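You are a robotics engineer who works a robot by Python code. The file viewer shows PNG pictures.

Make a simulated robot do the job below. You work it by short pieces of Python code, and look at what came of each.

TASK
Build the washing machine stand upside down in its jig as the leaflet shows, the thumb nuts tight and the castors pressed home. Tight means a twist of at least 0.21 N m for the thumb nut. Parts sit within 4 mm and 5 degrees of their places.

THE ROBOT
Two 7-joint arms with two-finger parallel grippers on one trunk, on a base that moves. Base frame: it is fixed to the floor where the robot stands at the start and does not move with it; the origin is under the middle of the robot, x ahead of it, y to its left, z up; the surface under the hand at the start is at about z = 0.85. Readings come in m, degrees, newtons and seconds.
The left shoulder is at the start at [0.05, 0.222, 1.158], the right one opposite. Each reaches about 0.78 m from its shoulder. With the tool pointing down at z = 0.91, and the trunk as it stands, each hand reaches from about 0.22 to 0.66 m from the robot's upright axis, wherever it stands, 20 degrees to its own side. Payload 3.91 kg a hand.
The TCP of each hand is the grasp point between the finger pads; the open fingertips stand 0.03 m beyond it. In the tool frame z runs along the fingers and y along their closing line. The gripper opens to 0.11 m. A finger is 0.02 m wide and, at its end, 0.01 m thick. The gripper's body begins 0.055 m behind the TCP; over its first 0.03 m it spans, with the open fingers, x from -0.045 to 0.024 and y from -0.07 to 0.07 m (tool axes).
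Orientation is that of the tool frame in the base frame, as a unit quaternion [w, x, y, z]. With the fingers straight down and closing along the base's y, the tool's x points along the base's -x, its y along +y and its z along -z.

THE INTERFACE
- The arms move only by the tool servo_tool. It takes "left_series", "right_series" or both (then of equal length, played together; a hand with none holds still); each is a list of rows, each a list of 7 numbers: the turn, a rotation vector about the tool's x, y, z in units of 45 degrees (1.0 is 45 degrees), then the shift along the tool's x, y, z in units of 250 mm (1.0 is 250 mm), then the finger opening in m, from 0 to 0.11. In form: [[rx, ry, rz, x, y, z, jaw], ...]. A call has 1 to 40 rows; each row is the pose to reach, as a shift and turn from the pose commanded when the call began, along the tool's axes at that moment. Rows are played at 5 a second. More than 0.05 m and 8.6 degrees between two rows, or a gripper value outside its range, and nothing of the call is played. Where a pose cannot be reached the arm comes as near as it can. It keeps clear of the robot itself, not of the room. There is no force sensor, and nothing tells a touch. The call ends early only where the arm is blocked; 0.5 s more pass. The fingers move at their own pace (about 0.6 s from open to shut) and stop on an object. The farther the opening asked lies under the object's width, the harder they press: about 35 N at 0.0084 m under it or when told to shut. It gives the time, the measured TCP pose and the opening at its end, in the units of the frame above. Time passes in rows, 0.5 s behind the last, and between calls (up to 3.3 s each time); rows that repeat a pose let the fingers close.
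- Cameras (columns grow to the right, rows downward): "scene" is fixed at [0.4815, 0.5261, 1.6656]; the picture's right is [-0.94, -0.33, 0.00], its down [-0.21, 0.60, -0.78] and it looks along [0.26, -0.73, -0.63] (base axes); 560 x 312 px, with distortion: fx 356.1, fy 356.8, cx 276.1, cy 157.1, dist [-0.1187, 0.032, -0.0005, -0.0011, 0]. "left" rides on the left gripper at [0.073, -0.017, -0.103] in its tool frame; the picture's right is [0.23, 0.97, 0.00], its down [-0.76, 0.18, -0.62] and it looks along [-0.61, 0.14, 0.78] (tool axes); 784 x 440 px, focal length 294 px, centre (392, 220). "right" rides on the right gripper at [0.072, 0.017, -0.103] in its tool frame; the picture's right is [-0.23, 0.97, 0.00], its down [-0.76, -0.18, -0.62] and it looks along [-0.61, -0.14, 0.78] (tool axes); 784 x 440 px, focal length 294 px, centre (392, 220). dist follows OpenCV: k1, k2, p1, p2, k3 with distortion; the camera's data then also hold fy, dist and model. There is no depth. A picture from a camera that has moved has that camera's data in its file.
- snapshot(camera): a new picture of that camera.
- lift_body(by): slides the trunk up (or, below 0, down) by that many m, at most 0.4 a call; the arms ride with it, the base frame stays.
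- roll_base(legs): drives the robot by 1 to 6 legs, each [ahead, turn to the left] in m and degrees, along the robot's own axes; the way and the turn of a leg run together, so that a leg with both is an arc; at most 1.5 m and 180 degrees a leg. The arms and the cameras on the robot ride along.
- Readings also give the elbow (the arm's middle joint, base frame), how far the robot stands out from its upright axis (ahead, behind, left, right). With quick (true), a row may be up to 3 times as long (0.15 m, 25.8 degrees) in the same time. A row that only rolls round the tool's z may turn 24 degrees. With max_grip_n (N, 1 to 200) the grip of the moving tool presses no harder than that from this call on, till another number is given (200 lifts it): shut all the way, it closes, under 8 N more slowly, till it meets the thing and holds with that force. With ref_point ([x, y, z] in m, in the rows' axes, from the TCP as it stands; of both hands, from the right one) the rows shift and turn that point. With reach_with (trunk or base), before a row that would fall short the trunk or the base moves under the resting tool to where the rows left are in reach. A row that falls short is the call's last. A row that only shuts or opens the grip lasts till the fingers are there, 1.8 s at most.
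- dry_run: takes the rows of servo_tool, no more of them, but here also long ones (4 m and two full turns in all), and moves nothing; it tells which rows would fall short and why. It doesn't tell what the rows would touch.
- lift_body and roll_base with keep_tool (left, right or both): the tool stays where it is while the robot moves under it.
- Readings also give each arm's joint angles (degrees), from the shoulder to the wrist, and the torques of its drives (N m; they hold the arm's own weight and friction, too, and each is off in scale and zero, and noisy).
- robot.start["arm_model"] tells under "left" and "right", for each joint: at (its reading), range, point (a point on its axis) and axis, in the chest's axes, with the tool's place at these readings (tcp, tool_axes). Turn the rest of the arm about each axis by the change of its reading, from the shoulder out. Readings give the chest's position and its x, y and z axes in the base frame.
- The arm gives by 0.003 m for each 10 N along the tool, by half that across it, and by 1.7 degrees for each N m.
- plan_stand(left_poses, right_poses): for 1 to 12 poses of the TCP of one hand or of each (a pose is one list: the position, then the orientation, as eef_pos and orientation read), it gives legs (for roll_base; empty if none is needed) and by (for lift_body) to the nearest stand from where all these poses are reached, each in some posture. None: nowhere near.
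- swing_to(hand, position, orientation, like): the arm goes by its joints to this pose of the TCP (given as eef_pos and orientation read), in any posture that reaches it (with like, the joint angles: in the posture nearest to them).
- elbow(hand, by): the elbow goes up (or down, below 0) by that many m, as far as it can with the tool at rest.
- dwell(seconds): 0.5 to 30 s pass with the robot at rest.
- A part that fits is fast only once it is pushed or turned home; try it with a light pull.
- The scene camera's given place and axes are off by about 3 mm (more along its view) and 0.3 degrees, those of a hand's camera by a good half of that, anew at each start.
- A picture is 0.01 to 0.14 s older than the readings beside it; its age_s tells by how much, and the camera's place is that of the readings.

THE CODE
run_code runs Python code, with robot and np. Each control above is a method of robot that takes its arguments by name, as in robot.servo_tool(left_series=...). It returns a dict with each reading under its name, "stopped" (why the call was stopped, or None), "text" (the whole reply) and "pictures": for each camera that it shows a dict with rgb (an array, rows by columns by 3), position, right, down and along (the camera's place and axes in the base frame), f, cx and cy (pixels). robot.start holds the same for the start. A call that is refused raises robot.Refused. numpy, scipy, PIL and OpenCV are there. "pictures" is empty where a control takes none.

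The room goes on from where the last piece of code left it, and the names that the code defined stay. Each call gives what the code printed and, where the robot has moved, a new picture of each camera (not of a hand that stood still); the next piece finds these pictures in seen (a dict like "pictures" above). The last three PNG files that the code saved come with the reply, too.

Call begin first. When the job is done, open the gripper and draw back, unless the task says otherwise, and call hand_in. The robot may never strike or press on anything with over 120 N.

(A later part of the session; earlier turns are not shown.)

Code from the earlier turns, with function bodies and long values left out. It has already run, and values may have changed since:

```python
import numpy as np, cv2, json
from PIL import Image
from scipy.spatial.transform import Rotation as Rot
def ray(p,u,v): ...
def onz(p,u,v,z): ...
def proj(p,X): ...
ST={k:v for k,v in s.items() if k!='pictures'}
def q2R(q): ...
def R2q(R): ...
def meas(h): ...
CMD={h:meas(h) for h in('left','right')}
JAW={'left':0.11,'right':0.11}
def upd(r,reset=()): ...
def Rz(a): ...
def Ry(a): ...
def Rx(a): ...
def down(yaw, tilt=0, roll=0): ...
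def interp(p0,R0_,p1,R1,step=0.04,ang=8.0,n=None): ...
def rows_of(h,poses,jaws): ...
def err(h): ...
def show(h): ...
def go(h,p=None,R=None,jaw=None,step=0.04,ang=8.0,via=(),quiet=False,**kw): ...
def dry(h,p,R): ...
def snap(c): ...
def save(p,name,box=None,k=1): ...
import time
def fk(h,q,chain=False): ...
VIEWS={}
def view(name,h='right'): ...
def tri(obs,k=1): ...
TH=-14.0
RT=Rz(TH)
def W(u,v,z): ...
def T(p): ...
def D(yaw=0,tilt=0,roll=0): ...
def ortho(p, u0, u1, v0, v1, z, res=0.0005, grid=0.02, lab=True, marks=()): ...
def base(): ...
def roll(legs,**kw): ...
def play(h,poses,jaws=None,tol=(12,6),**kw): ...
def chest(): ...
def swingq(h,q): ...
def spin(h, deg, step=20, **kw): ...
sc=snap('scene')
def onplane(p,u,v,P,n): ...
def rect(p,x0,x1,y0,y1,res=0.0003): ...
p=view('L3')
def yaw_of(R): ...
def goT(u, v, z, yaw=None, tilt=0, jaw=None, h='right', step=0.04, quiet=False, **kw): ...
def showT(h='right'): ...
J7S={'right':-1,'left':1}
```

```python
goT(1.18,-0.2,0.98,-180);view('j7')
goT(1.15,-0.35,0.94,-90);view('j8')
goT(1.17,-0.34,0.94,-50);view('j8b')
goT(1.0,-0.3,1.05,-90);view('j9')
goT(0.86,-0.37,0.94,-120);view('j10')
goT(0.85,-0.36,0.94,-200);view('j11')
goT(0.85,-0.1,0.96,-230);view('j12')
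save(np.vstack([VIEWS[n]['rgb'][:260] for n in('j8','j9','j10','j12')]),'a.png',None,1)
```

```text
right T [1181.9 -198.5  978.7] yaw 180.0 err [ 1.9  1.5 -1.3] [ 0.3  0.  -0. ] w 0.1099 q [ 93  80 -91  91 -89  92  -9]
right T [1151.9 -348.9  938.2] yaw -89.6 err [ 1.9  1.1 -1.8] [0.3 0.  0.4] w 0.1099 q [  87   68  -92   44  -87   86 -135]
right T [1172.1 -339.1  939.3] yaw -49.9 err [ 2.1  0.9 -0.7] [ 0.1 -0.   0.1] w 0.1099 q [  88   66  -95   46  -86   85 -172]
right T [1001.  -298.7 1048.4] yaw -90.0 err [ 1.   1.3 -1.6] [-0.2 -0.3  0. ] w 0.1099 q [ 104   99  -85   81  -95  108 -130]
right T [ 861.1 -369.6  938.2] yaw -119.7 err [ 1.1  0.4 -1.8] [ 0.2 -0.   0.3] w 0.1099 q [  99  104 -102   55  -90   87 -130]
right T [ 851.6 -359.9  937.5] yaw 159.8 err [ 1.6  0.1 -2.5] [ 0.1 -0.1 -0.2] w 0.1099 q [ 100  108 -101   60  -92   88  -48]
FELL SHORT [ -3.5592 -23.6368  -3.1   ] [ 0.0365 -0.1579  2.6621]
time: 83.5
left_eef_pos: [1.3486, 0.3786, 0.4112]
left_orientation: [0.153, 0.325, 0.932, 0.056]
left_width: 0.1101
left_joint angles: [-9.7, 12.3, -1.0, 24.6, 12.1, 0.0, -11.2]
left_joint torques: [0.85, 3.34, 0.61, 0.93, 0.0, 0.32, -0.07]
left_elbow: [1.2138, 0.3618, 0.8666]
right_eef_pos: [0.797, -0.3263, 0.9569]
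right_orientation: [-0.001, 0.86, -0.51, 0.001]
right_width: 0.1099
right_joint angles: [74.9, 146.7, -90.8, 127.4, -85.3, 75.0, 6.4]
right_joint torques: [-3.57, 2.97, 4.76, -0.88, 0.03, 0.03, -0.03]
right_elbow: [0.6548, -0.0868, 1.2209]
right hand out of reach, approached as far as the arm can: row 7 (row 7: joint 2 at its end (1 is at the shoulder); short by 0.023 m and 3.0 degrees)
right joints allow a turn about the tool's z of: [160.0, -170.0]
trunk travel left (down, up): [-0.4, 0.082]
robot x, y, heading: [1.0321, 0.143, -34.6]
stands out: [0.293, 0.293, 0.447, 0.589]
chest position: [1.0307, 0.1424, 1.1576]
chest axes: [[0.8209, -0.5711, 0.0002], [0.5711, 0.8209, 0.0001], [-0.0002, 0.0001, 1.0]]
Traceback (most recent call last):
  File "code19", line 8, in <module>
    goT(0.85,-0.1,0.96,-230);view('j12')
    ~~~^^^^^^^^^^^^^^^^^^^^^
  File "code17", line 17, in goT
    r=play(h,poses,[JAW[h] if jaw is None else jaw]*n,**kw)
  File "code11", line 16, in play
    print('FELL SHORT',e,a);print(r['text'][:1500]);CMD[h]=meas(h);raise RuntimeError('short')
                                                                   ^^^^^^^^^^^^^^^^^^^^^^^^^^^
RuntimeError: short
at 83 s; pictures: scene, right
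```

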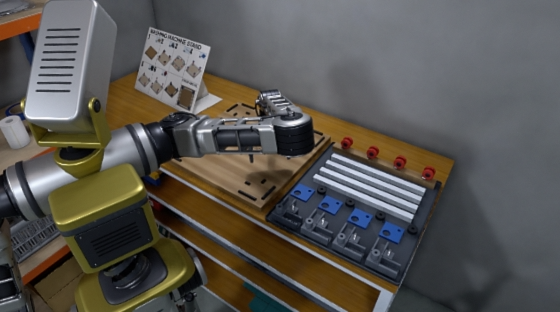

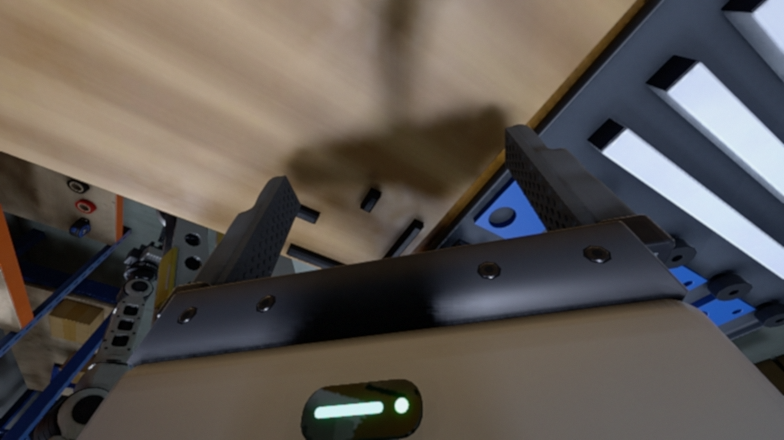

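```python
view('j12')
b=base();Rb=Rz(b[2]+TH);pb=W(b[0],b[1],0)
for (u,v) in[(100+300/3,800/3),(100+268/3,745/3),(100+318/3,850/3)]:
    print(Rb.T@(onplane(sc,u,v,pb+Rb@[-0.02,0,0],Rb[:,0])-pb))
print(tri([('j2',100+570/2,178/2),('j4',100+598/2,(614-520)/2),('j6',100+586/2,(1408-1040)/2)]))
print(tri([('j4',100+378/2,(865-520)/2),('j6',100+622/2,(1478-1040)/2)]))
ims=[ortho(VIEWS[n],1.12,1.26,-0.11,0.03,0.875,res=0.00028,grid=0.02) for n in('j2','j4','j6')]
ims2=[ortho(VIEWS['j8'],1.12,1.26,-0.44,-0.30,0.875,res=0.00028,grid=0.02),ortho(VIEWS['j10'],0.78,0.92,-0.44,-0.30,0.875,res=0.00028,grid=0.02),ortho(VIEWS['j12'],0.78,0.92,-0.11,0.03,0.875,res=0.00028,grid=0.02)]
Image.fromarray(np.vstack([np.hstack([i[:500,:500] for i in ims]),np.hstack([i[:500,:500] for i in ims2])])).save('a.png')
```

```text
[-0.02   -0.1764  0.7121]
[-0.02   -0.1591  0.82  ]
[-0.02   -0.1821  0.6097]
(array([ 1.1729, -0.3236,  0.8741]), [[32.6, 25.6], [-42.8, 76.2], [-29.3, -24.8]])
(array([ 1.2065, -0.2766,  0.8686]), [[-0.3, 0.3], [-0.2, -0.3]])
at 83 s; pictures: a.png
```

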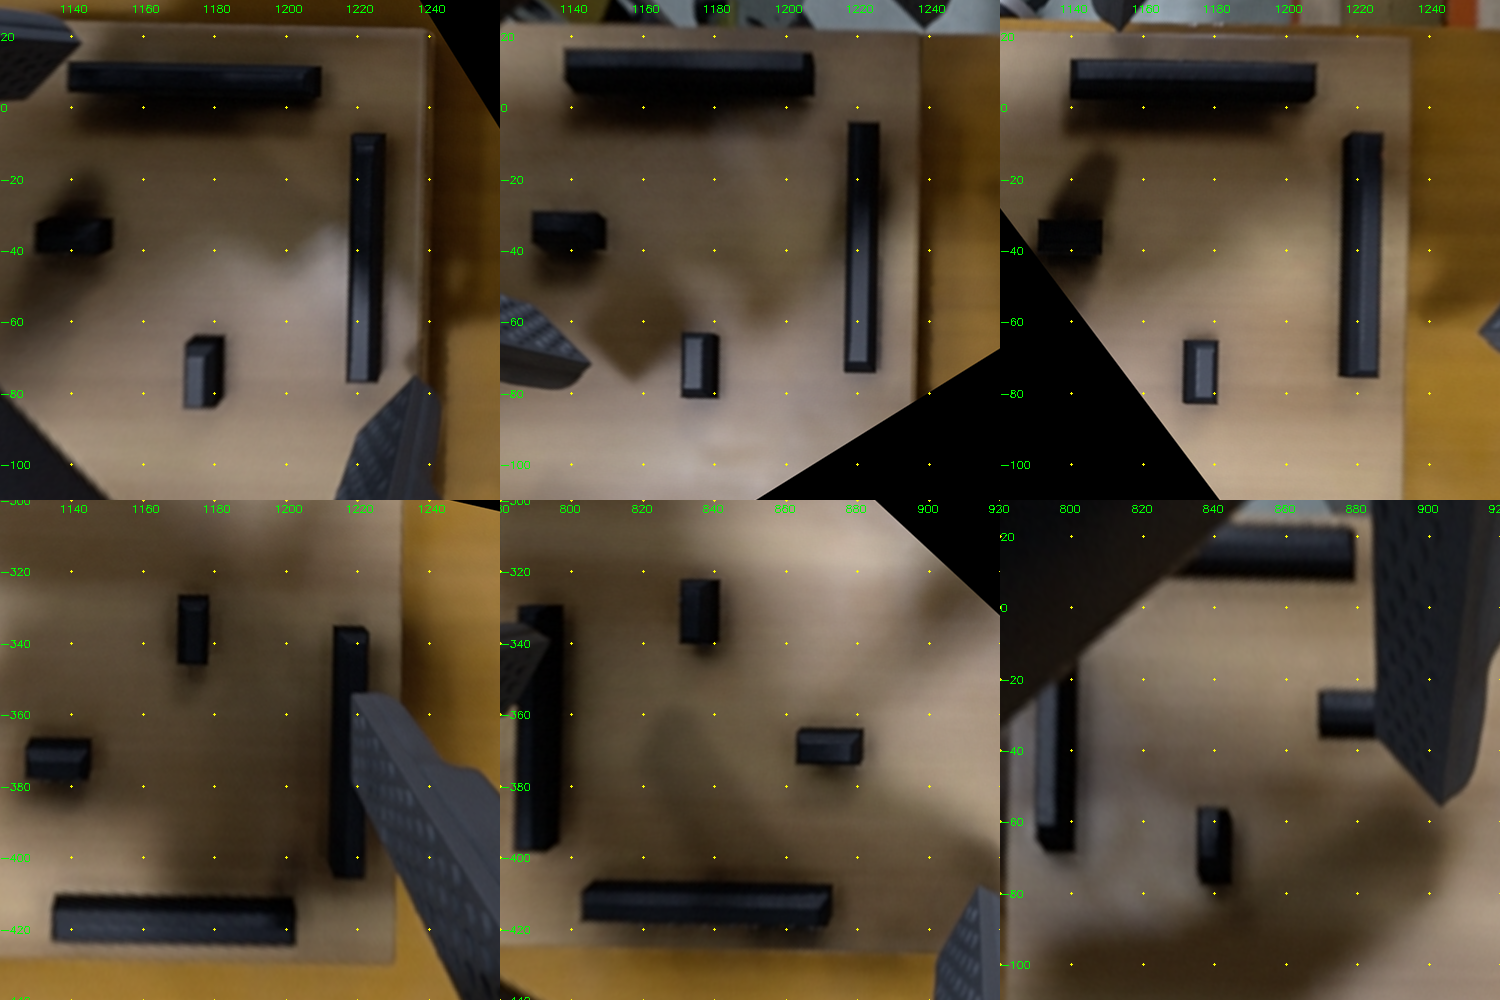

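```python
from scipy.optimize import least_squares
from scipy.ndimage import map_coordinates, gaussian_filter
# ---------- solids: stacked rings (convex) ----------
def prism(rings,smooth=False,sil=False,use=True,occ=True): return dict(V=np.array(rings,float),smooth=smooth,sil=sil,use=use,occ=occ,wire=False)
def rectr(x0,x1,y0,y1,z): return [[x0,y0,z],[x1,y0,z],[x1,y1,z],[x0,y1,z]]
def box(x0,x1,y0,y1,z0,z1,**k):
    x0,x1=sorted((x0,x1));y0,y1=sorted((y0,y1));return prism([rectr(x0,x1,y0,y1,z0),rectr(x0,x1,y0,y1,z1)],**k)
def cbox(x0,x1,y0,y1,z0,z1,c,ch,**k):
    x0,x1=sorted((x0,x1));y0,y1=sorted((y0,y1));return prism([rectr(x0,x1,y0,y1,z0),rectr(x0,x1,y0,y1,z1-ch),rectr(x0+c,x1-c,y0+c,y1-c,z1)],**k)
def circ(x,y,r,z,n=32):
    a=np.arange(n)*2*np.pi/n;r=r*2/(1+np.cos(np.pi/n));return np.stack([x+r*np.cos(a),y+r*np.sin(a),np.full(n,z)],1)
def cyl(x,y,r,z0,z1,n=32,**k): return prism([circ(x,y,r,z0,n),circ(x,y,r,z1,n)],smooth=True,**k)
def wire(x,y,r,z,n=24,use=True): return dict(V=circ(x,y,r,z,n)[None],wire=True,use=use,occ=False)
def xf(sol,R,t): return [dict(o,V=o['V']@R.T+t) for o in sol]
def planes(V):
    m,n,_=V.shape;c=V.reshape(-1,3).mean(0)
    A=V[:-1];B=np.roll(V,-1,1)[:-1];C=V[1:];Dd=np.roll(V,-1,1)[1:]
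    N=np.cross(Dd-A,C-B).reshape(-1,3);P=A.reshape(-1,3)
    nb=np.cross(V[0,n//3]-V[0,0],V[0,2*n//3+(n==4)]-V[0,0])
    N=np.vstack([N,nb,nb]);P=np.vstack([P,V[0,0],V[-1,0]]);N/=np.linalg.norm(N,axis=1)[:,None]
    N*=np.sign(((P-c)*N).sum(1))[:,None];return N,(N*P).sum(1)
def occluded(o,X,sols,eps=0.25):
    d=X-o;L=np.linalg.norm(d,axis=1);d=d/L[:,None];occ=np.zeros(len(X),bool)
    for so in sols:
        if not so['occ']: continue
        N,h=planes(so['V']);h=h-so.get('shrink',0.04);dn=d@N.T;num=h-N@o
        with np.errstate(divide='ignore',invalid='ignore'): t=num/dn
        t0=np.where(dn<0,t,-1e9).max(1);t1=np.where(dn>0,t,1e9).min(1)
        occ|=(t0<t1)&(t0<L-eps)&(t1>0)
    return occ
# all in mm, bench frame
HE={'right':np.zeros(6),'left':np.zeros(6)}
def camT(p,he=None,dv=None):
    he=HE[p['hand']] if he is None else he
    Rc=RT.T@np.stack([p['right'],p['down'],p['along']],1);U,_,Vt=np.linalg.svd(Rc);Rc=U@Vt
    o=T(p['position'])*1000;tp=T(p['tcp'][0])*1000;Rt=RT.T@p['tcp'][1]
    o=o+Rt@he[:3];Rc=Rot.from_rotvec(Rt@np.radians(he[3:])).as_matrix()@Rc
    if dv is not None:
        Rd=Rot.from_rotvec(np.radians(dv[3:])).as_matrix();o=tp+Rd@(o-tp)+dv[:3];Rc=Rd@Rc;Rt=Rd@Rt;tp=tp+dv[:3]
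    return o,Rc,tp,Rt
def pj(cam,X,f=294.2):
    c=(X-cam[0])@cam[1];return np.stack([391.5+PP[0]+f*c[:,0]/c[:,2],219.5+PP[1]+f*c[:,1]/c[:,2]],1),c[:,2]
PP=[0.,0.]
def fingers(w,m=1.2):
    w=w*500;out=[]
    for sg in(1,-1):
        rr=[[[x,sg*y,z] for x,y in((-a-m,w-m),(a+m,w-m),(a+m,w+t+m),(-a-m,w+t+m))] for z,a,t in((-58,15,24),(30+m,10,10))]
        out.append(prism(rr,use=False))
    return out
BODY={'right':np.array([(60,445),(124,362),(168,283),(640,209),(680,238),(694,298),(790,376),(790,445)]),
      'left':np.array([(-5,445),(-5,400),(92,305),(80,275),(140,208),(612,286),(672,365),(790,440),(790,445)])}
def samples(p,cam,sols,sp=3.0,extra=()):
    o=cam[0];I0=[];I1=[];TT=[];off=0;allV=np.vstack([so['V'].reshape(-1,3) for so in sols])
    px,dep=pj(cam,allV)
    for so in sols:
        V=so['V'];m,n,_=V.shape;E=[]
        if so['use']:
            if so['wire']: E=[(j,(j+1)%n) for j in range(n)]
            else:
                N,h=planes(V);fr=(N@o-h)>0;side=fr[:-2].reshape(m-1,n)
                for i in range(m):
                    for j in range(n):
                        a=fr[-2] if i==0 else side[i-1,j];b=fr[-1] if i==m-1 else side[i,j]
                        if (a!=b) or (a and b and not so['sil']): E.append((i*n+j,i*n+(j+1)%n))
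                        if i<m-1:
                            a,b=side[i,j],side[i,j-1]
                            if (a!=b) or (a and b and not so['sil'] and not so['smooth']): E.append((i*n+j,(i+1)*n+j))
        for a,b in E:
            a+=off;b+=off
            if dep[a]<20 or dep[b]<20: continue
            L=np.linalg.norm(px[a]-px[b])
            if n>4 and L<6: ts=[0.5] if (L>1.6 or a%2==0) else []
            elif L<5: ts=[]
            else:
                k=min(60,max(1,int((L-3)/sp)));ts=(1.5+(np.arange(k)+.5)*(L-3)/k)/L
            for t in ts: I0.append(a);I1.append(b);TT.append(t)
        off+=m*n
    if not I0: return None
    I0=np.array(I0);I1=np.array(I1);TT=np.array(TT)[:,None];X=allV[I0]*(1-TT)+allV[I1]*TT
    q,_=pj(cam,X);tg=px[I1]-px[I0];tg/=np.linalg.norm(tg,axis=1)[:,None];nr=np.stack([-tg[:,1],tg[:,0]],1)
    ok=(q[:,0]>4)&(q[:,0]<779)&(q[:,1]>3)&(q[:,1]<435)
    mk=np.zeros((440,784),np.uint8);cv2.fillPoly(mk,[BODY[p['hand']].astype(np.int32)],1)
    qi=np.clip(np.round(q).astype(int),0,[783,439]);ok&=mk[qi[:,1],qi[:,0]]==0
    idx=np.where(ok)[0]
    if len(idx): ok[idx]&=~occluded(o,X[idx],list(sols)+xf(fingers(p['w']),cam[3],cam[2])+list(extra))
    return dict(I0=I0[ok],I1=I1[ok],T=TT[ok],q=q[ok],n=nr[ok],tg=tg[ok])
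def match(p,S,r,thr=2.5):
    if 'g' not in p: p['g']=[gaussian_filter(p['rgb'][...,c].astype(np.float32),0.5) for c in range(3)]
    ds=np.arange(-r-1,r+1.01,0.25);G=0
    for c in range(3):
        pr=0
        for tt in(-1,0,1):
            P=S['q'][:,None]+S['n'][:,None]*ds[None,:,None]+S['tg'][:,None]*tt
            pr=pr+map_coordinates(p['g'][c],[P[...,1],P[...,0]],order=1,mode='nearest')/3
        G=G+(pr[:,4:]-pr[:,:-4])**2
    G=np.sqrt(G/3);G=gaussian_filter(G,(0,1.2));d=ds[2:-2]
    pk=np.zeros_like(G,bool);pk[:,1:-1]=(G[:,1:-1]>=G[:,:-2])&(G[:,1:-1]>G[:,2:])
    sc_=np.where(pk&(G>thr),np.sqrt(G)*np.exp(-0.5*(d/(0.7*r))**2),0);k=np.clip(sc_.argmax(1),1,len(d)-2);i=np.arange(len(k))
    ok=sc_.max(1)>0;a,b,c=G[i,k-1],G[i,k],G[i,k+1]
    dd=d[k]+0.25*np.clip(0.5*(a-c)/np.minimum(a-2*b+c,-1e-6),-1,1)
    return S['q']+S['n']*dd[:,None],ok*np.clip(b/12,0.25,1)
def fit(model,P,sig,views,rs=(6,4,2.5,2,1.5),dvs=(0.8,0.15),he=None,DV=None,verbose=True,spx=0.8):
    # model(P,cam,name)->solids ; sig: prior sigmas of the free parameters
    names=list(sig);P=dict(P);P0=dict(P);nv=len(views);hd=VIEWS[views[0]]['hand']
    x=np.zeros(len(names)+6*nv+6);sg=np.array([sig[n] for n in names]+([dvs[0]]*3+[dvs[1]]*3)*nv+([he[0]]*3+[he[1]]*3 if he else [1e-6]*6))
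    n0=len(names)
    if DV: 
        for i,v in enumerate(views): x[n0+6*i:n0+6*i+6]=DV.get(v,np.zeros(6))
    def Pof(x): return {**P0,**{n:P0[n]+x[i] for i,n in enumerate(names)}}
    def cam(x,i): return camT(VIEWS[views[i]],HE[hd]+x[-6:],x[n0+6*i:n0+6*i+6])
    def res(x,i,S):
        c=cam(x,i);A=np.vstack([so['V'].reshape(-1,3) for so in model(Pof(x),c,views[i])])
        return ((pj(c,A[S['I0']]*(1-S['T'])+A[S['I1']]*S['T'])[0]-S['m'])*S['n']).sum(1)
    for r in rs:
        Ss=[]
        for i,v in enumerate(views):
            c=cam(x,i);S=samples(VIEWS[v],c,model(Pof(x),c,v))
            if S is not None and len(S['q']): S['m'],S['w']=match(VIEWS[v],S,r)
            else: S=None
            Ss.append(S)
        Js=[];r0=[]
        for i,S in enumerate(Ss):
            if S is None: continue
            b=res(x,i,S);J=np.zeros((len(b),len(x)))
            for j in list(range(n0))+list(range(n0+6*i,n0+6*i+6))+(list(range(len(x)-6,len(x))) if he else []):
                if sg[j]<1e-4: continue
                y=x.copy();y[j]+=0.01;J[:,j]=(res(y,i,S)-b)/0.01
            Js.append(J);r0.append(b)
        J=np.vstack(Js);b=np.concatenate(r0);w0=np.concatenate([S['w'] for S in Ss if S is not None]);dx=np.zeros(len(x))
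        for it in range(12):
            e=b+J@dx;w=w0/(1+(e/max(0.35,r*(0.5 if it<3 else 0.2)))**2)/spx**2
            H=J.T@(J*w[:,None])+np.diag(1/sg**2);dx=-np.linalg.solve(H,J.T@(w*b)+x/sg**2)
        x=x+dx
    e=b+J@dx;sd=np.sqrt(np.diag(np.linalg.inv(H)))
    out=dict(P=Pof(x),sd={n:sd[i] for i,n in enumerate(names)},DV={v:x[n0+6*i:n0+6*i+6] for i,v in enumerate(views)},he=HE[hd]+x[-6:],model=model,hesd=sd[-6:])
    if verbose: print('n',len(e),'matched',int((w0>0).sum()),'med|e|',round(float(np.median(abs(e[w0>0]))),2),'|',' '.join('%s=%.2f(%.2f)'%(n,out['P'][n],out['sd'][n]) for n in names))
    return out
def overlay(F,v,k=3,box_=None,pad=15,gain=1.0):
    p=VIEWS[v];c=camT(p,F.get('he'),F['DV'].get(v));S=samples(p,c,F['model'](F['P'],c,v),sp=2.5)
    if box_ is None:
        lo=np.maximum(S['q'].min(0)-pad,0).astype(int);hi=np.minimum(S['q'].max(0)+pad,[784,440]).astype(int);box_=(lo[0],lo[1],hi[0],hi[1])
    im=p['rgb'][box_[1]:box_[3],box_[0]:box_[2]]
    if gain!=1: im=(255*(im/255.)**(1/gain)).astype(np.uint8)
    im=cv2.resize(im,None,fx=k,fy=k,interpolation=cv2.INTER_CUBIC)
    for q in (S['q']-box_[:2]+0.5)*k-0.5: cv2.circle(im,(int(round(q[0])),int(round(q[1]))),1 if k>3 else 0,(0,255,0),-1)
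    return im
def tile(ims,name='a.png',wmax=1500):
    rows=[];cur=[]
    for im in ims:
        if cur and sum(i.shape[1] for i in cur)+im.shape[1]>wmax: rows.append(cur);cur=[]
        cur.append(im)
    rows.append(cur);Wd=max(sum(i.shape[1] for i in r) for r in rows);Ht=sum(max(i.shape[0] for i in r) for r in rows)
    out=np.zeros((Ht,Wd,3),np.uint8);y=0
    for r in rows:
        x=0
        for i in r: out[y:y+i.shape[0],x:x+i.shape[1]]=i;x+=i.shape[1]
        y+=max(i.shape[0] for i in r)
    Image.fromarray(out).save(name)
# nest frame: origin at the boss axis on the board, arms along -x and -y
def nest(P):
    h,c,ch=P['fh'],P['fc'],P['fch'];k=dict(sil=True)
    a,b,t=P['fo'],P['fi'],P['ft']
    return [cbox(P['f0'],P['f1'],a,a+t,0,h,c,ch,**k),cbox(a,a+t,P['f0'],P['f1'],0,h,c,ch,**k),
            cbox(P['s0'],P['s1'],-b-t,-b,0,h,c,ch,**k),cbox(-b-t,-b,P['s0'],P['s1'],0,h,c,ch,**k)]
def nestpose(P,k):
    R=Rz(P['ja']+90*k);return R,np.array([P['ju'],P['jv'],P['jz']])+R@[P['jh'],P['jh'],0]
def jig(P,cam=None,v=None):
    n=nest(P);out=[]
    for k in range(4): out+=xf(n,*nestpose(P,k))
    return out
PJ=dict(ju=1006.5,jv=-201.5,jz=869,ja=-0.75,jh=192.,fo=17.5,fi=17.5,ft=8.5,f0=-61,f1=8,s0=-68,s1=-50,fh=6,fc=2,fch=2)
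for n in('j2','j5','t1'):
    p=VIEWS[n];print(p['tcp'][1].T@(p['position']-p['tcp'][0]),p['tcp'][1].T@p['along'])
JV=['j1','j1b','j2','j3','j4','j5','j6','j7','j8','j8b','j9','j10','j11','j12']
t0=time.time()
FJ=fit(jig,PJ,dict(ju=5,jv=5,jz=3,ja=1,jh=3,fo=3,ft=1,f0=3,f1=3,s0=3,s1=3,fh=2,fc=1,fch=1),JV,rs=(7,5,4,2.5,2,1.5),he=(1.7,0.2))
print(time.time()-t0,FJ['he'],FJ['hesd'])
for v in JV: print(v,np.round(FJ['DV'][v],2))
tile([overlay(FJ,v,2,(230,0,560,230)) for v in('j2','j4','j6','j10')])
```

```text
[ 0.0726  0.017  -0.1032] [-0.6059 -0.1438  0.7824]
[ 0.0728  0.0178 -0.1023] [-0.606  -0.1409  0.7829]
[ 0.0729  0.0171 -0.1033] [-0.6068 -0.1416  0.7822]
n 3032 matched 2592 med|e| 0.09 | ju=1007.28(0.30) jv=-201.20(0.30) jz=872.49(1.52) ja=-0.85(0.07) jh=188.57(0.22) fo=19.00(0.12) ft=8.87(0.08) f0=-60.59(0.14) f1=8.73(0.11) s0=-68.82(0.15) s1=-50.66(0.13) fh=0.02(0.08) fc=0.01(0.03) fch=2.00(1.00)
2.9072742462158203 [ 0.4203 -1.5426  1.1915 -0.048   0.1757 -0.191 ] [0.3389 0.294  1.4834 0.0558 0.0801 0.0808]
j1 [-0.05  0.6   0.47  0.01 -0.03  0.11]
j1b [-0.85  0.83 -0.22  0.03  0.04  0.  ]
j2 [-0.02 -0.64 -1.35  0.03 -0.01  0.08]
j3 [ 1.28 -1.54 -1.26  0.08 -0.13  0.12]
j4 [-0.09 -0.37  1.78 -0.08  0.18 -0.07]
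j5 [-0.52  2.7   0.56  0.13  0.09 -0.04]
j6 [-1.41  0.38 -0.59 -0.   -0.07 -0.03]
j7 [ 0.61  0.4  -1.38  0.13  0.07 -0.01]
j8 [-1.07 -0.35  0.61 -0.    0.1   0.01]
j8b [-1.06 -3.3   0.01 -0.11  0.12 -0.04]
j9 [ 1.17  1.57  1.83  0.12 -0.19  0.03]
j10 [ 0.74 -1.38  0.12 -0.07 -0.04  0.06]
j11 [-0.76  1.04  0.22 -0.1   0.06 -0.02]
j12 [ 2.03  0.04 -1.03 -0.05 -0.14 -0.09]
at 83 s; pictures: a.png
```

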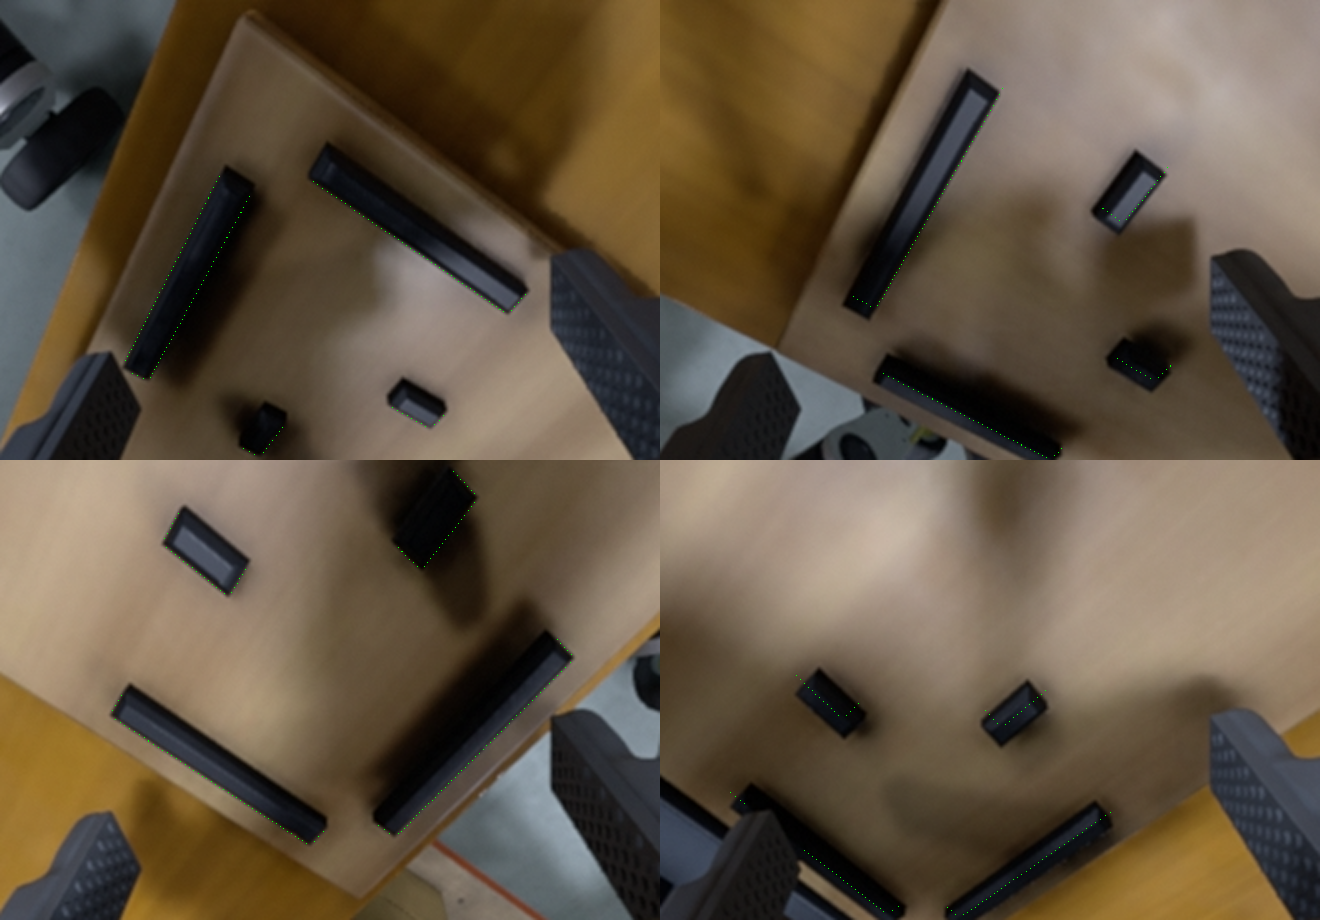

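```python
def snap(c):
    r=robot.snapshot(camera=c);upd(r);return r['pictures'][c]
PJ=dict(ju=1006.8,jv=-201.3,jz=869,ja=-0.8,jh=190.,fo=18,fi=18,ft=8.3,f0=-60,f1=8,s0=-68,s1=-50,fh=7,fc=2,fch=2)
F1=fit(jig,PJ,dict(ju=5,jv=5,jz=3,ja=1,jh=3),JV,rs=(9,7,5,4,3),he=(1.7,0.2))
print(F1['he'])
tile([overlay(F1,v,2,(230,0,560,230)) for v in('j2','j4','j6','j10')])
p=view('tmp');print(p['tcp'][1].T@(p['position']-p['tcp'][0]),p['tcp'][1].T@p['along'],p['tcp'][0],VIEWS['j12']['tcp'][0],p['position'],VIEWS['j12']['position'])
```

```text
n 2833 matched 2572 med|e| 0.37 | ju=1006.86(0.27) jv=-201.45(0.28) jz=872.39(1.49) ja=-0.92(0.07) jh=189.60(0.15)
[ 0.6426 -1.2509  1.2014 -0.1122 -0.0054 -0.1604]
[ 0.0716  0.0159 -0.1047] [-0.6072 -0.1396  0.7822] [ 0.797  -0.3263  0.9569] [ 0.797  -0.3263  0.9569] [ 0.8171 -0.3968  1.0616] [ 0.8171 -0.3968  1.0616]
at 83 s; pictures: a.png
```

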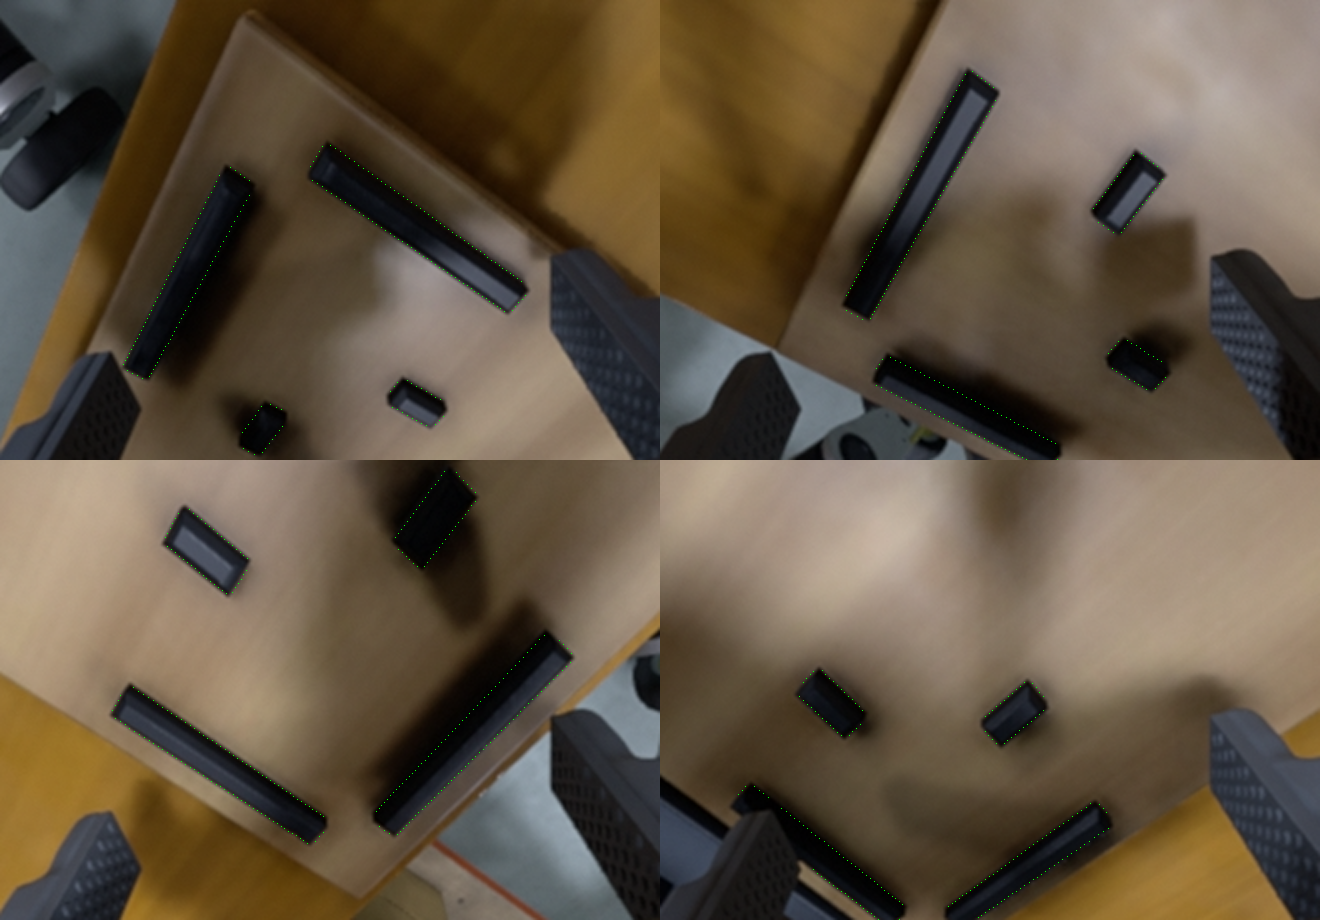

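```python
def relpose(p):
    Rc=np.stack([p['right'],p['down'],p['along']],1);return p['tcp'][1].T@(p['position']-p['tcp'][0]),Rot.from_matrix(p['tcp'][1].T@Rc)
rr=[relpose(p) for p in VIEWS.values() if p['hand']=='right']
NOM={'right':(np.mean([r[0] for r in rr],0),Rot.concatenate([r[1] for r in rr]).mean().as_matrix())}
print(NOM,np.std([r[0] for r in rr],0))
def camT(p,he=None,dv=None):
    he=HE[p['hand']] if he is None else he
    t0,R0c=NOM[p['hand']]
    if 'avg' not in p:
        Rc=Rot.from_matrix(np.stack([p['right'],p['down'],p['along']],1)).as_matrix()
        Rt=Rot.from_matrix([p['tcp'][1],Rc@R0c.T]).mean().as_matrix()
        tp=0.5*(p['tcp'][0]+p['position']-Rt@t0);p['avg']=(T(tp)*1000,RT.T@Rt)
    tp,Rt=p['avg']
    if dv is not None:
        Rt=Rot.from_rotvec(np.radians(dv[3:])).as_matrix()@Rt;tp=tp+dv[:3]
    return tp+Rt@(t0*1000+he[:3]),Rt@Rot.from_rotvec(np.radians(he[3:])).as_matrix()@R0c,tp,Rt
F1=fit(jig,F1['P'],dict(ju=5,jv=5,jz=3,ja=1,jh=3),JV,rs=(7,5,4,3),he=(1.7,0.2),dvs=(0.6,0.12))
FJ=fit(jig,F1['P'],dict(ju=5,jv=5,jz=3,ja=1,jh=3,fo=1,ft=.5,f0=1,f1=1,s0=1,s1=1,fh=1,fc=.3,fch=.3),JV,rs=(3,2.5,2,1.5),he=(1.7,0.2),dvs=(0.6,0.12),DV=F1['DV'])
print(FJ['he'],FJ['hesd'])
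for v in JV: print(v,np.round(FJ['DV'][v],2))
tile([overlay(FJ,v,4,b,gain=1.6) for v,b in(('j2',(280,60,500,240)),('j6',(280,10,420,200)))])
```

```text
{'right': (array([ 0.0723,  0.0169, -0.1038]), array([[-0.2269, -0.7619, -0.6067],
       [ 0.9739, -0.1777, -0.1412],
       [-0.0003, -0.6229,  0.7823]]))} [0.0009 0.0007 0.0007]
n 2843 matched 2662 med|e| 0.35 | ju=1006.81(0.20) jv=-201.65(0.22) jz=873.45(1.49) ja=-0.94(0.05) jh=190.00(0.12)
n 2824 matched 2611 med|e| 0.09 | ju=1006.77(0.22) jv=-201.72(0.22) jz=873.22(1.50) ja=-0.94(0.05) jh=190.32(0.16) fo=17.64(0.07) ft=8.62(0.04) f0=-60.02(0.10) f1=7.60(0.08) s0=-68.04(0.10) s1=-50.43(0.08) fh=8.12(0.15) fc=1.58(0.14) fch=2.52(0.17)
[ 0.1116 -0.688  -0.0904  0.0645  0.0972 -0.0893] [0.2574 0.2208 1.4807 0.045  0.0651 0.0623]
j1 [0.56 0.89 0.41 0.04 0.06 0.01]
j1b [-0.28 -0.07 -0.16 -0.02  0.02 -0.02]
j2 [-0.74 -0.31 -0.56  0.03  0.02  0.06]
j3 [ 0.23 -0.19 -0.38  0.01  0.03  0.17]
j4 [-0.15 -0.63 -0.7  -0.02 -0.03  0.01]
j5 [ 0.35  0.08  0.14 -0.04 -0.04 -0.02]
j6 [ 0.27  0.5  -0.07  0.03 -0.02 -0.03]
j7 [-0.22  0.02 -0.16 -0.   -0.01 -0.01]
j8 [-0.37 -0.19  0.53  0.01 -0.03 -0.06]
j8b [-0.11  0.05 -0.33  0.05 -0.03 -0.02]
j9 [ 0.16 -0.19  0.07 -0.04 -0.05  0.01]
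j10 [-0.1   0.07  0.22 -0.    0.04 -0.03]
j11 [ 0.24 -0.11  1.21 -0.05  0.05  0.  ]
j12 [ 0.17  0.09 -0.22 -0.02 -0.02 -0.02]
at 83 s; pictures: a.png
```

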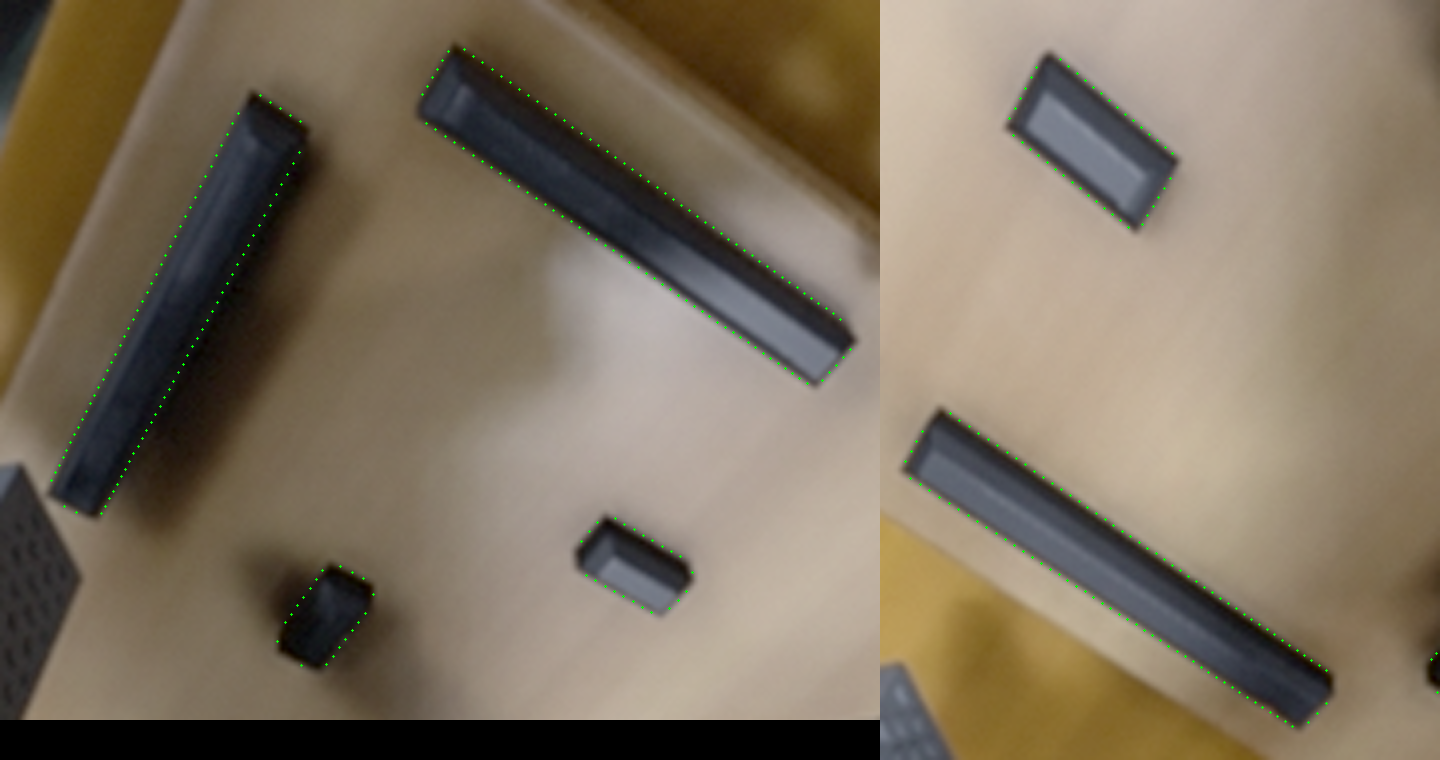

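```python
HE['right']=FJ['he'].copy();PJ=FJ['P']
goT(1.1,-0.2,1.05,-135)
r=roll([[0,23],[-0.8,0]])
```

```text
right T [1100.2 -198.8 1047.9] yaw -134.6 err [ 0.2  1.2 -2.1] [0.1 0.3 0.4] w 0.1099 q [ 70  93 -56 100 -86 105 -58]
base(T) [0.1681 0.3632 1.8   ] out [0.405, 0.293, 0.447, 0.571] t 91.7
at 92 s; pictures: scene, right, left
```

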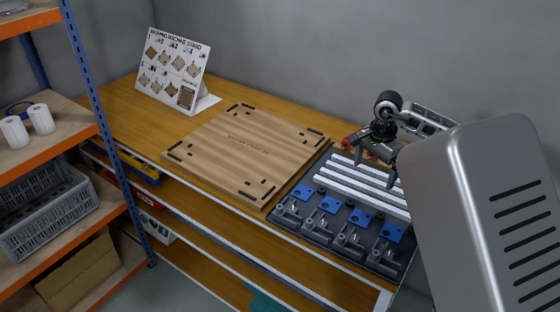

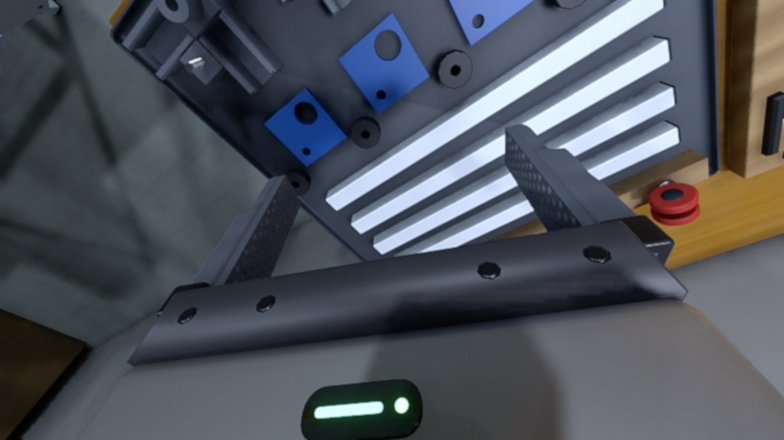

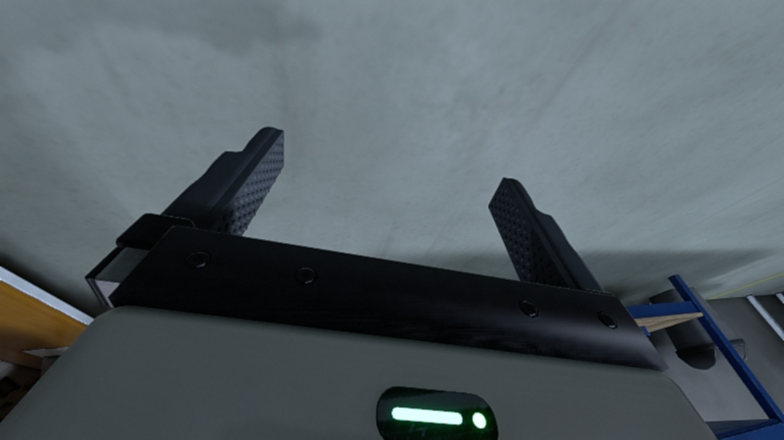

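```python
r=roll([[0,-2.8]])
goT(0.60,-0.06,0.97,-180);view('c0')
goT(0.72,0.0,0.95,-200);view('c1')
goT(0.72,0.0,0.95,-270);view('c2')
goT(0.62,0.0,0.95,-270);view('c3')
goT(0.52,-0.0,0.95,-250);view('c4')
goT(0.62,-0.06,0.95,-110);view('c5')
tile([ortho(VIEWS[n],0.63,0.77,-0.17,0.05,0.877,res=0.0003,grid=0.01) for n in('c1','c2','c5')])
```

```text
base(T) [ 0.1646  0.3596 -1.    ] out [0.404, 0.293, 0.447, 0.572] t 92.5
right T [600.3 -60.1 969.5] yaw -179.9 err [ 0.3 -0.1 -0.5] [-0.2  0.3  0.1] w 0.1099 q [ 66  68 -58  92 -98 100  20]
right T [720.6  -0.3 950.7] yaw 160.2 err [ 0.6 -0.3  0.7] [-0.2  0.2  0.2] w 0.1099 q [  74   41  -62   60 -109   99   34]
right T [720.5   1.2 949.9] yaw 90.2 err [ 0.5  1.2 -0.1] [-0.1 -0.3  0.2] w 0.1099 q [  72   40  -57   61 -113  101  103]
right T [618.6  -0.2 948.3] yaw 90.2 err [-1.4 -0.2 -1.7] [-0.4 -0.5  0.2] w 0.1099 q [  61   59  -54   94 -104  101  117]
right T [520.2   0.7 948.8] yaw 110.1 err [ 0.2  0.7 -1.2] [-0.2 -0.4  0.1] w 0.1099 q [ 52  78 -51 118 -96  94 106]
right T [621.9 -59.6 950.2] yaw -110.1 err [1.9 0.4 0.2] [-0.1 -0.1 -0.1] w 0.1099 q [  63   64  -56   87 -102   99  -53]
at 104 s; pictures: scene, right, left, a.png
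```

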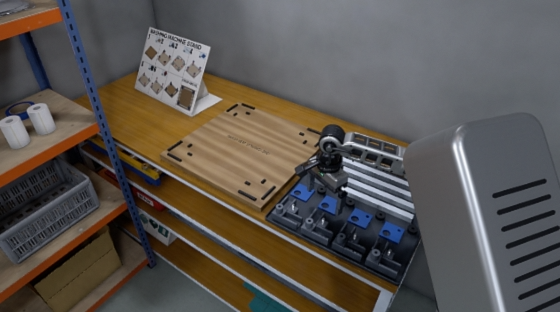

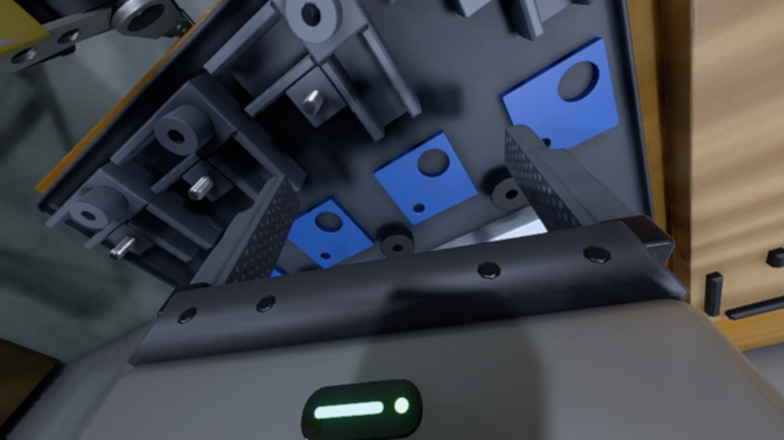

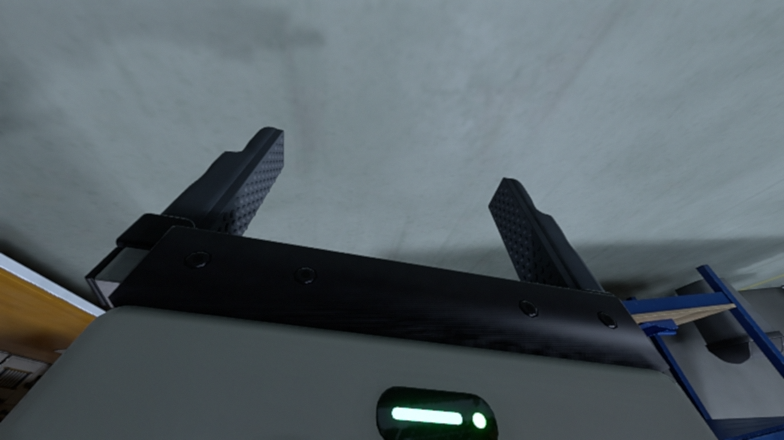

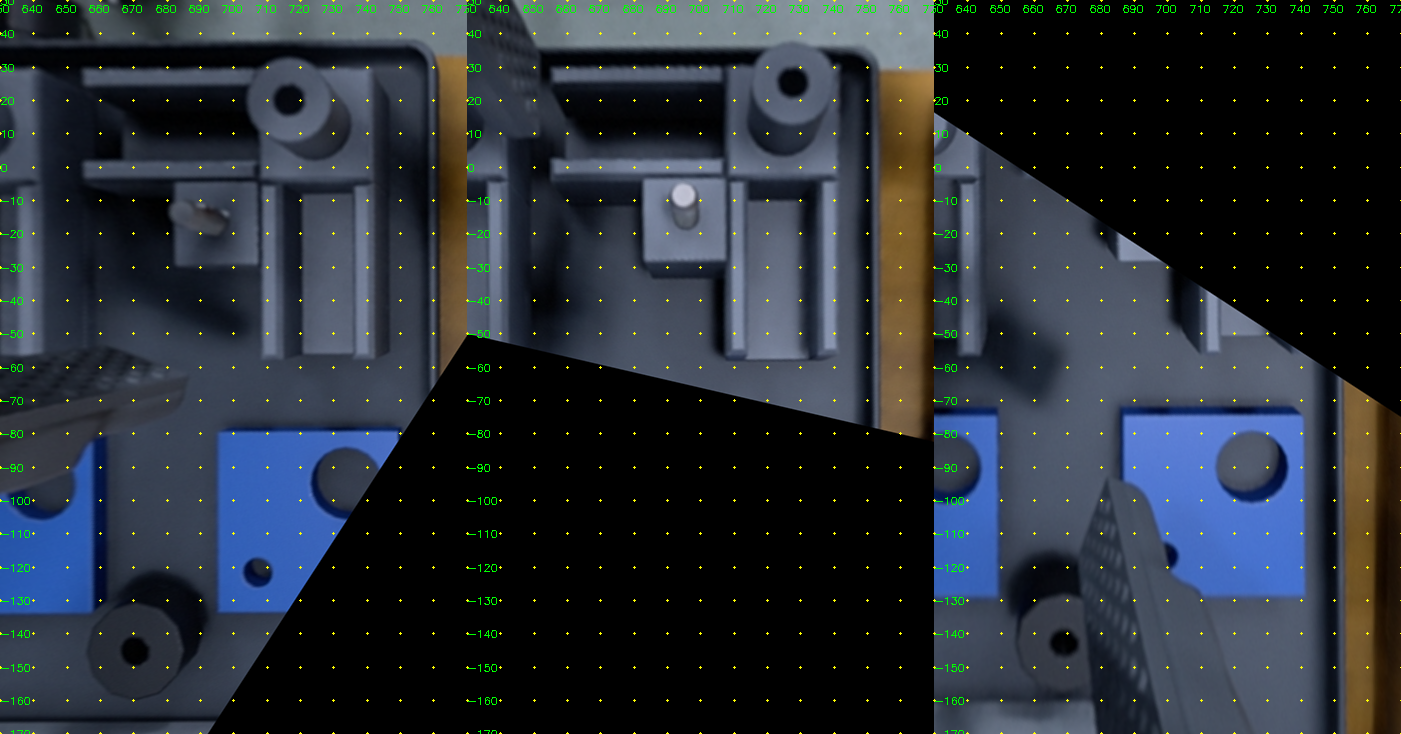

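```python
def corner(P,stud=True):
    a,L,H,tw,c=P['a'],P['L'],P['H'],P['tw'],P['wc'];o=[box(-a,a,-a,a,0,H)]
    for s0,s1 in((a-tw,a),(-a,-a+tw)):
        o+=[cbox(-L,-a,s0,s1,0,P['Hw'],c,c,sil=True),cbox(s0,s1,-L,-a,0,P['Hw'],c,c,sil=True)]
    o+=[box(-L,-a,-a+tw,a-tw,0,P['hf'],use=False),box(-a+tw,a-tw,-L,-a,0,P['hf'],use=False)]
    o+=[box(-P['sb'],-a,-P['sb'],-a,0,P['Hs']),cyl(0,0,P['rb'],H,P['hb']),wire(0,0,P['rh'],P['hb']+.1,16)]
    if stud: o+=[cyl(-P['so'],-P['so'],P['rs'],P['Hs'],P['hs'],16)]
    return o
def plate(P):
    return [box(-P['p0'],P['p1'],-P['p0'],P['p1'],0,P['pt']),wire(0,0,P['pr'],P['pt']+.1,32),wire(-P['so'],-P['so'],P['pr2'],P['pt']+.1,16)]
def nut(P): return [cyl(0,0,P['nr'],0,P['nh']),wire(0,0,P['nr2'],P['nh']+.1,16)]
def at(sol,P,n,z=None): return xf(sol,Rz(P.get(n+'a',0)),np.array([P[n+'u'],P[n+'v'],P['tz'] if z is None else z]))
PT=dict(tz=855,a=17,L=69.5,H=23,Hw=23,tw=6,wc=1,hf=3,sb=41.3,Hs=23,rb=10.3,hb=45,rh=4,so=29,rs=3,hs=42.5,p0=42,p1=17.5,pt=5,pr=11.3,pr2=4.5,nr=16,nh=16,nr2=4)
for i in range(4):
    PT.update({f'c{i}u':724.5-100.5*i+0.3,f'c{i}v':13+0.3*i,f'c{i}a':0,f'p{i}u':730.5-100.5*i,f'p{i}v':-92+0.3*i,f'p{i}a':0,f'n{i}u':669-100.5*i,f'n{i}v':-146+0.3*i})
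def tray1(P,cam=None,v=None):
    c,p,n=corner(P),plate(P),nut(P);o=[]
    for i in range(4): o+=at(c,P,f'c{i}')+at(p,P,f'p{i}')+at(n,P,f'n{i}')
    return o
F0=dict(P=PT,DV={},model=tray1)
tile([overlay(F0,v,2,(100,0,700,260),gain=1.4) for v in('c2','c3','t2')])
```

```text
at 104 s; pictures: a.png
```

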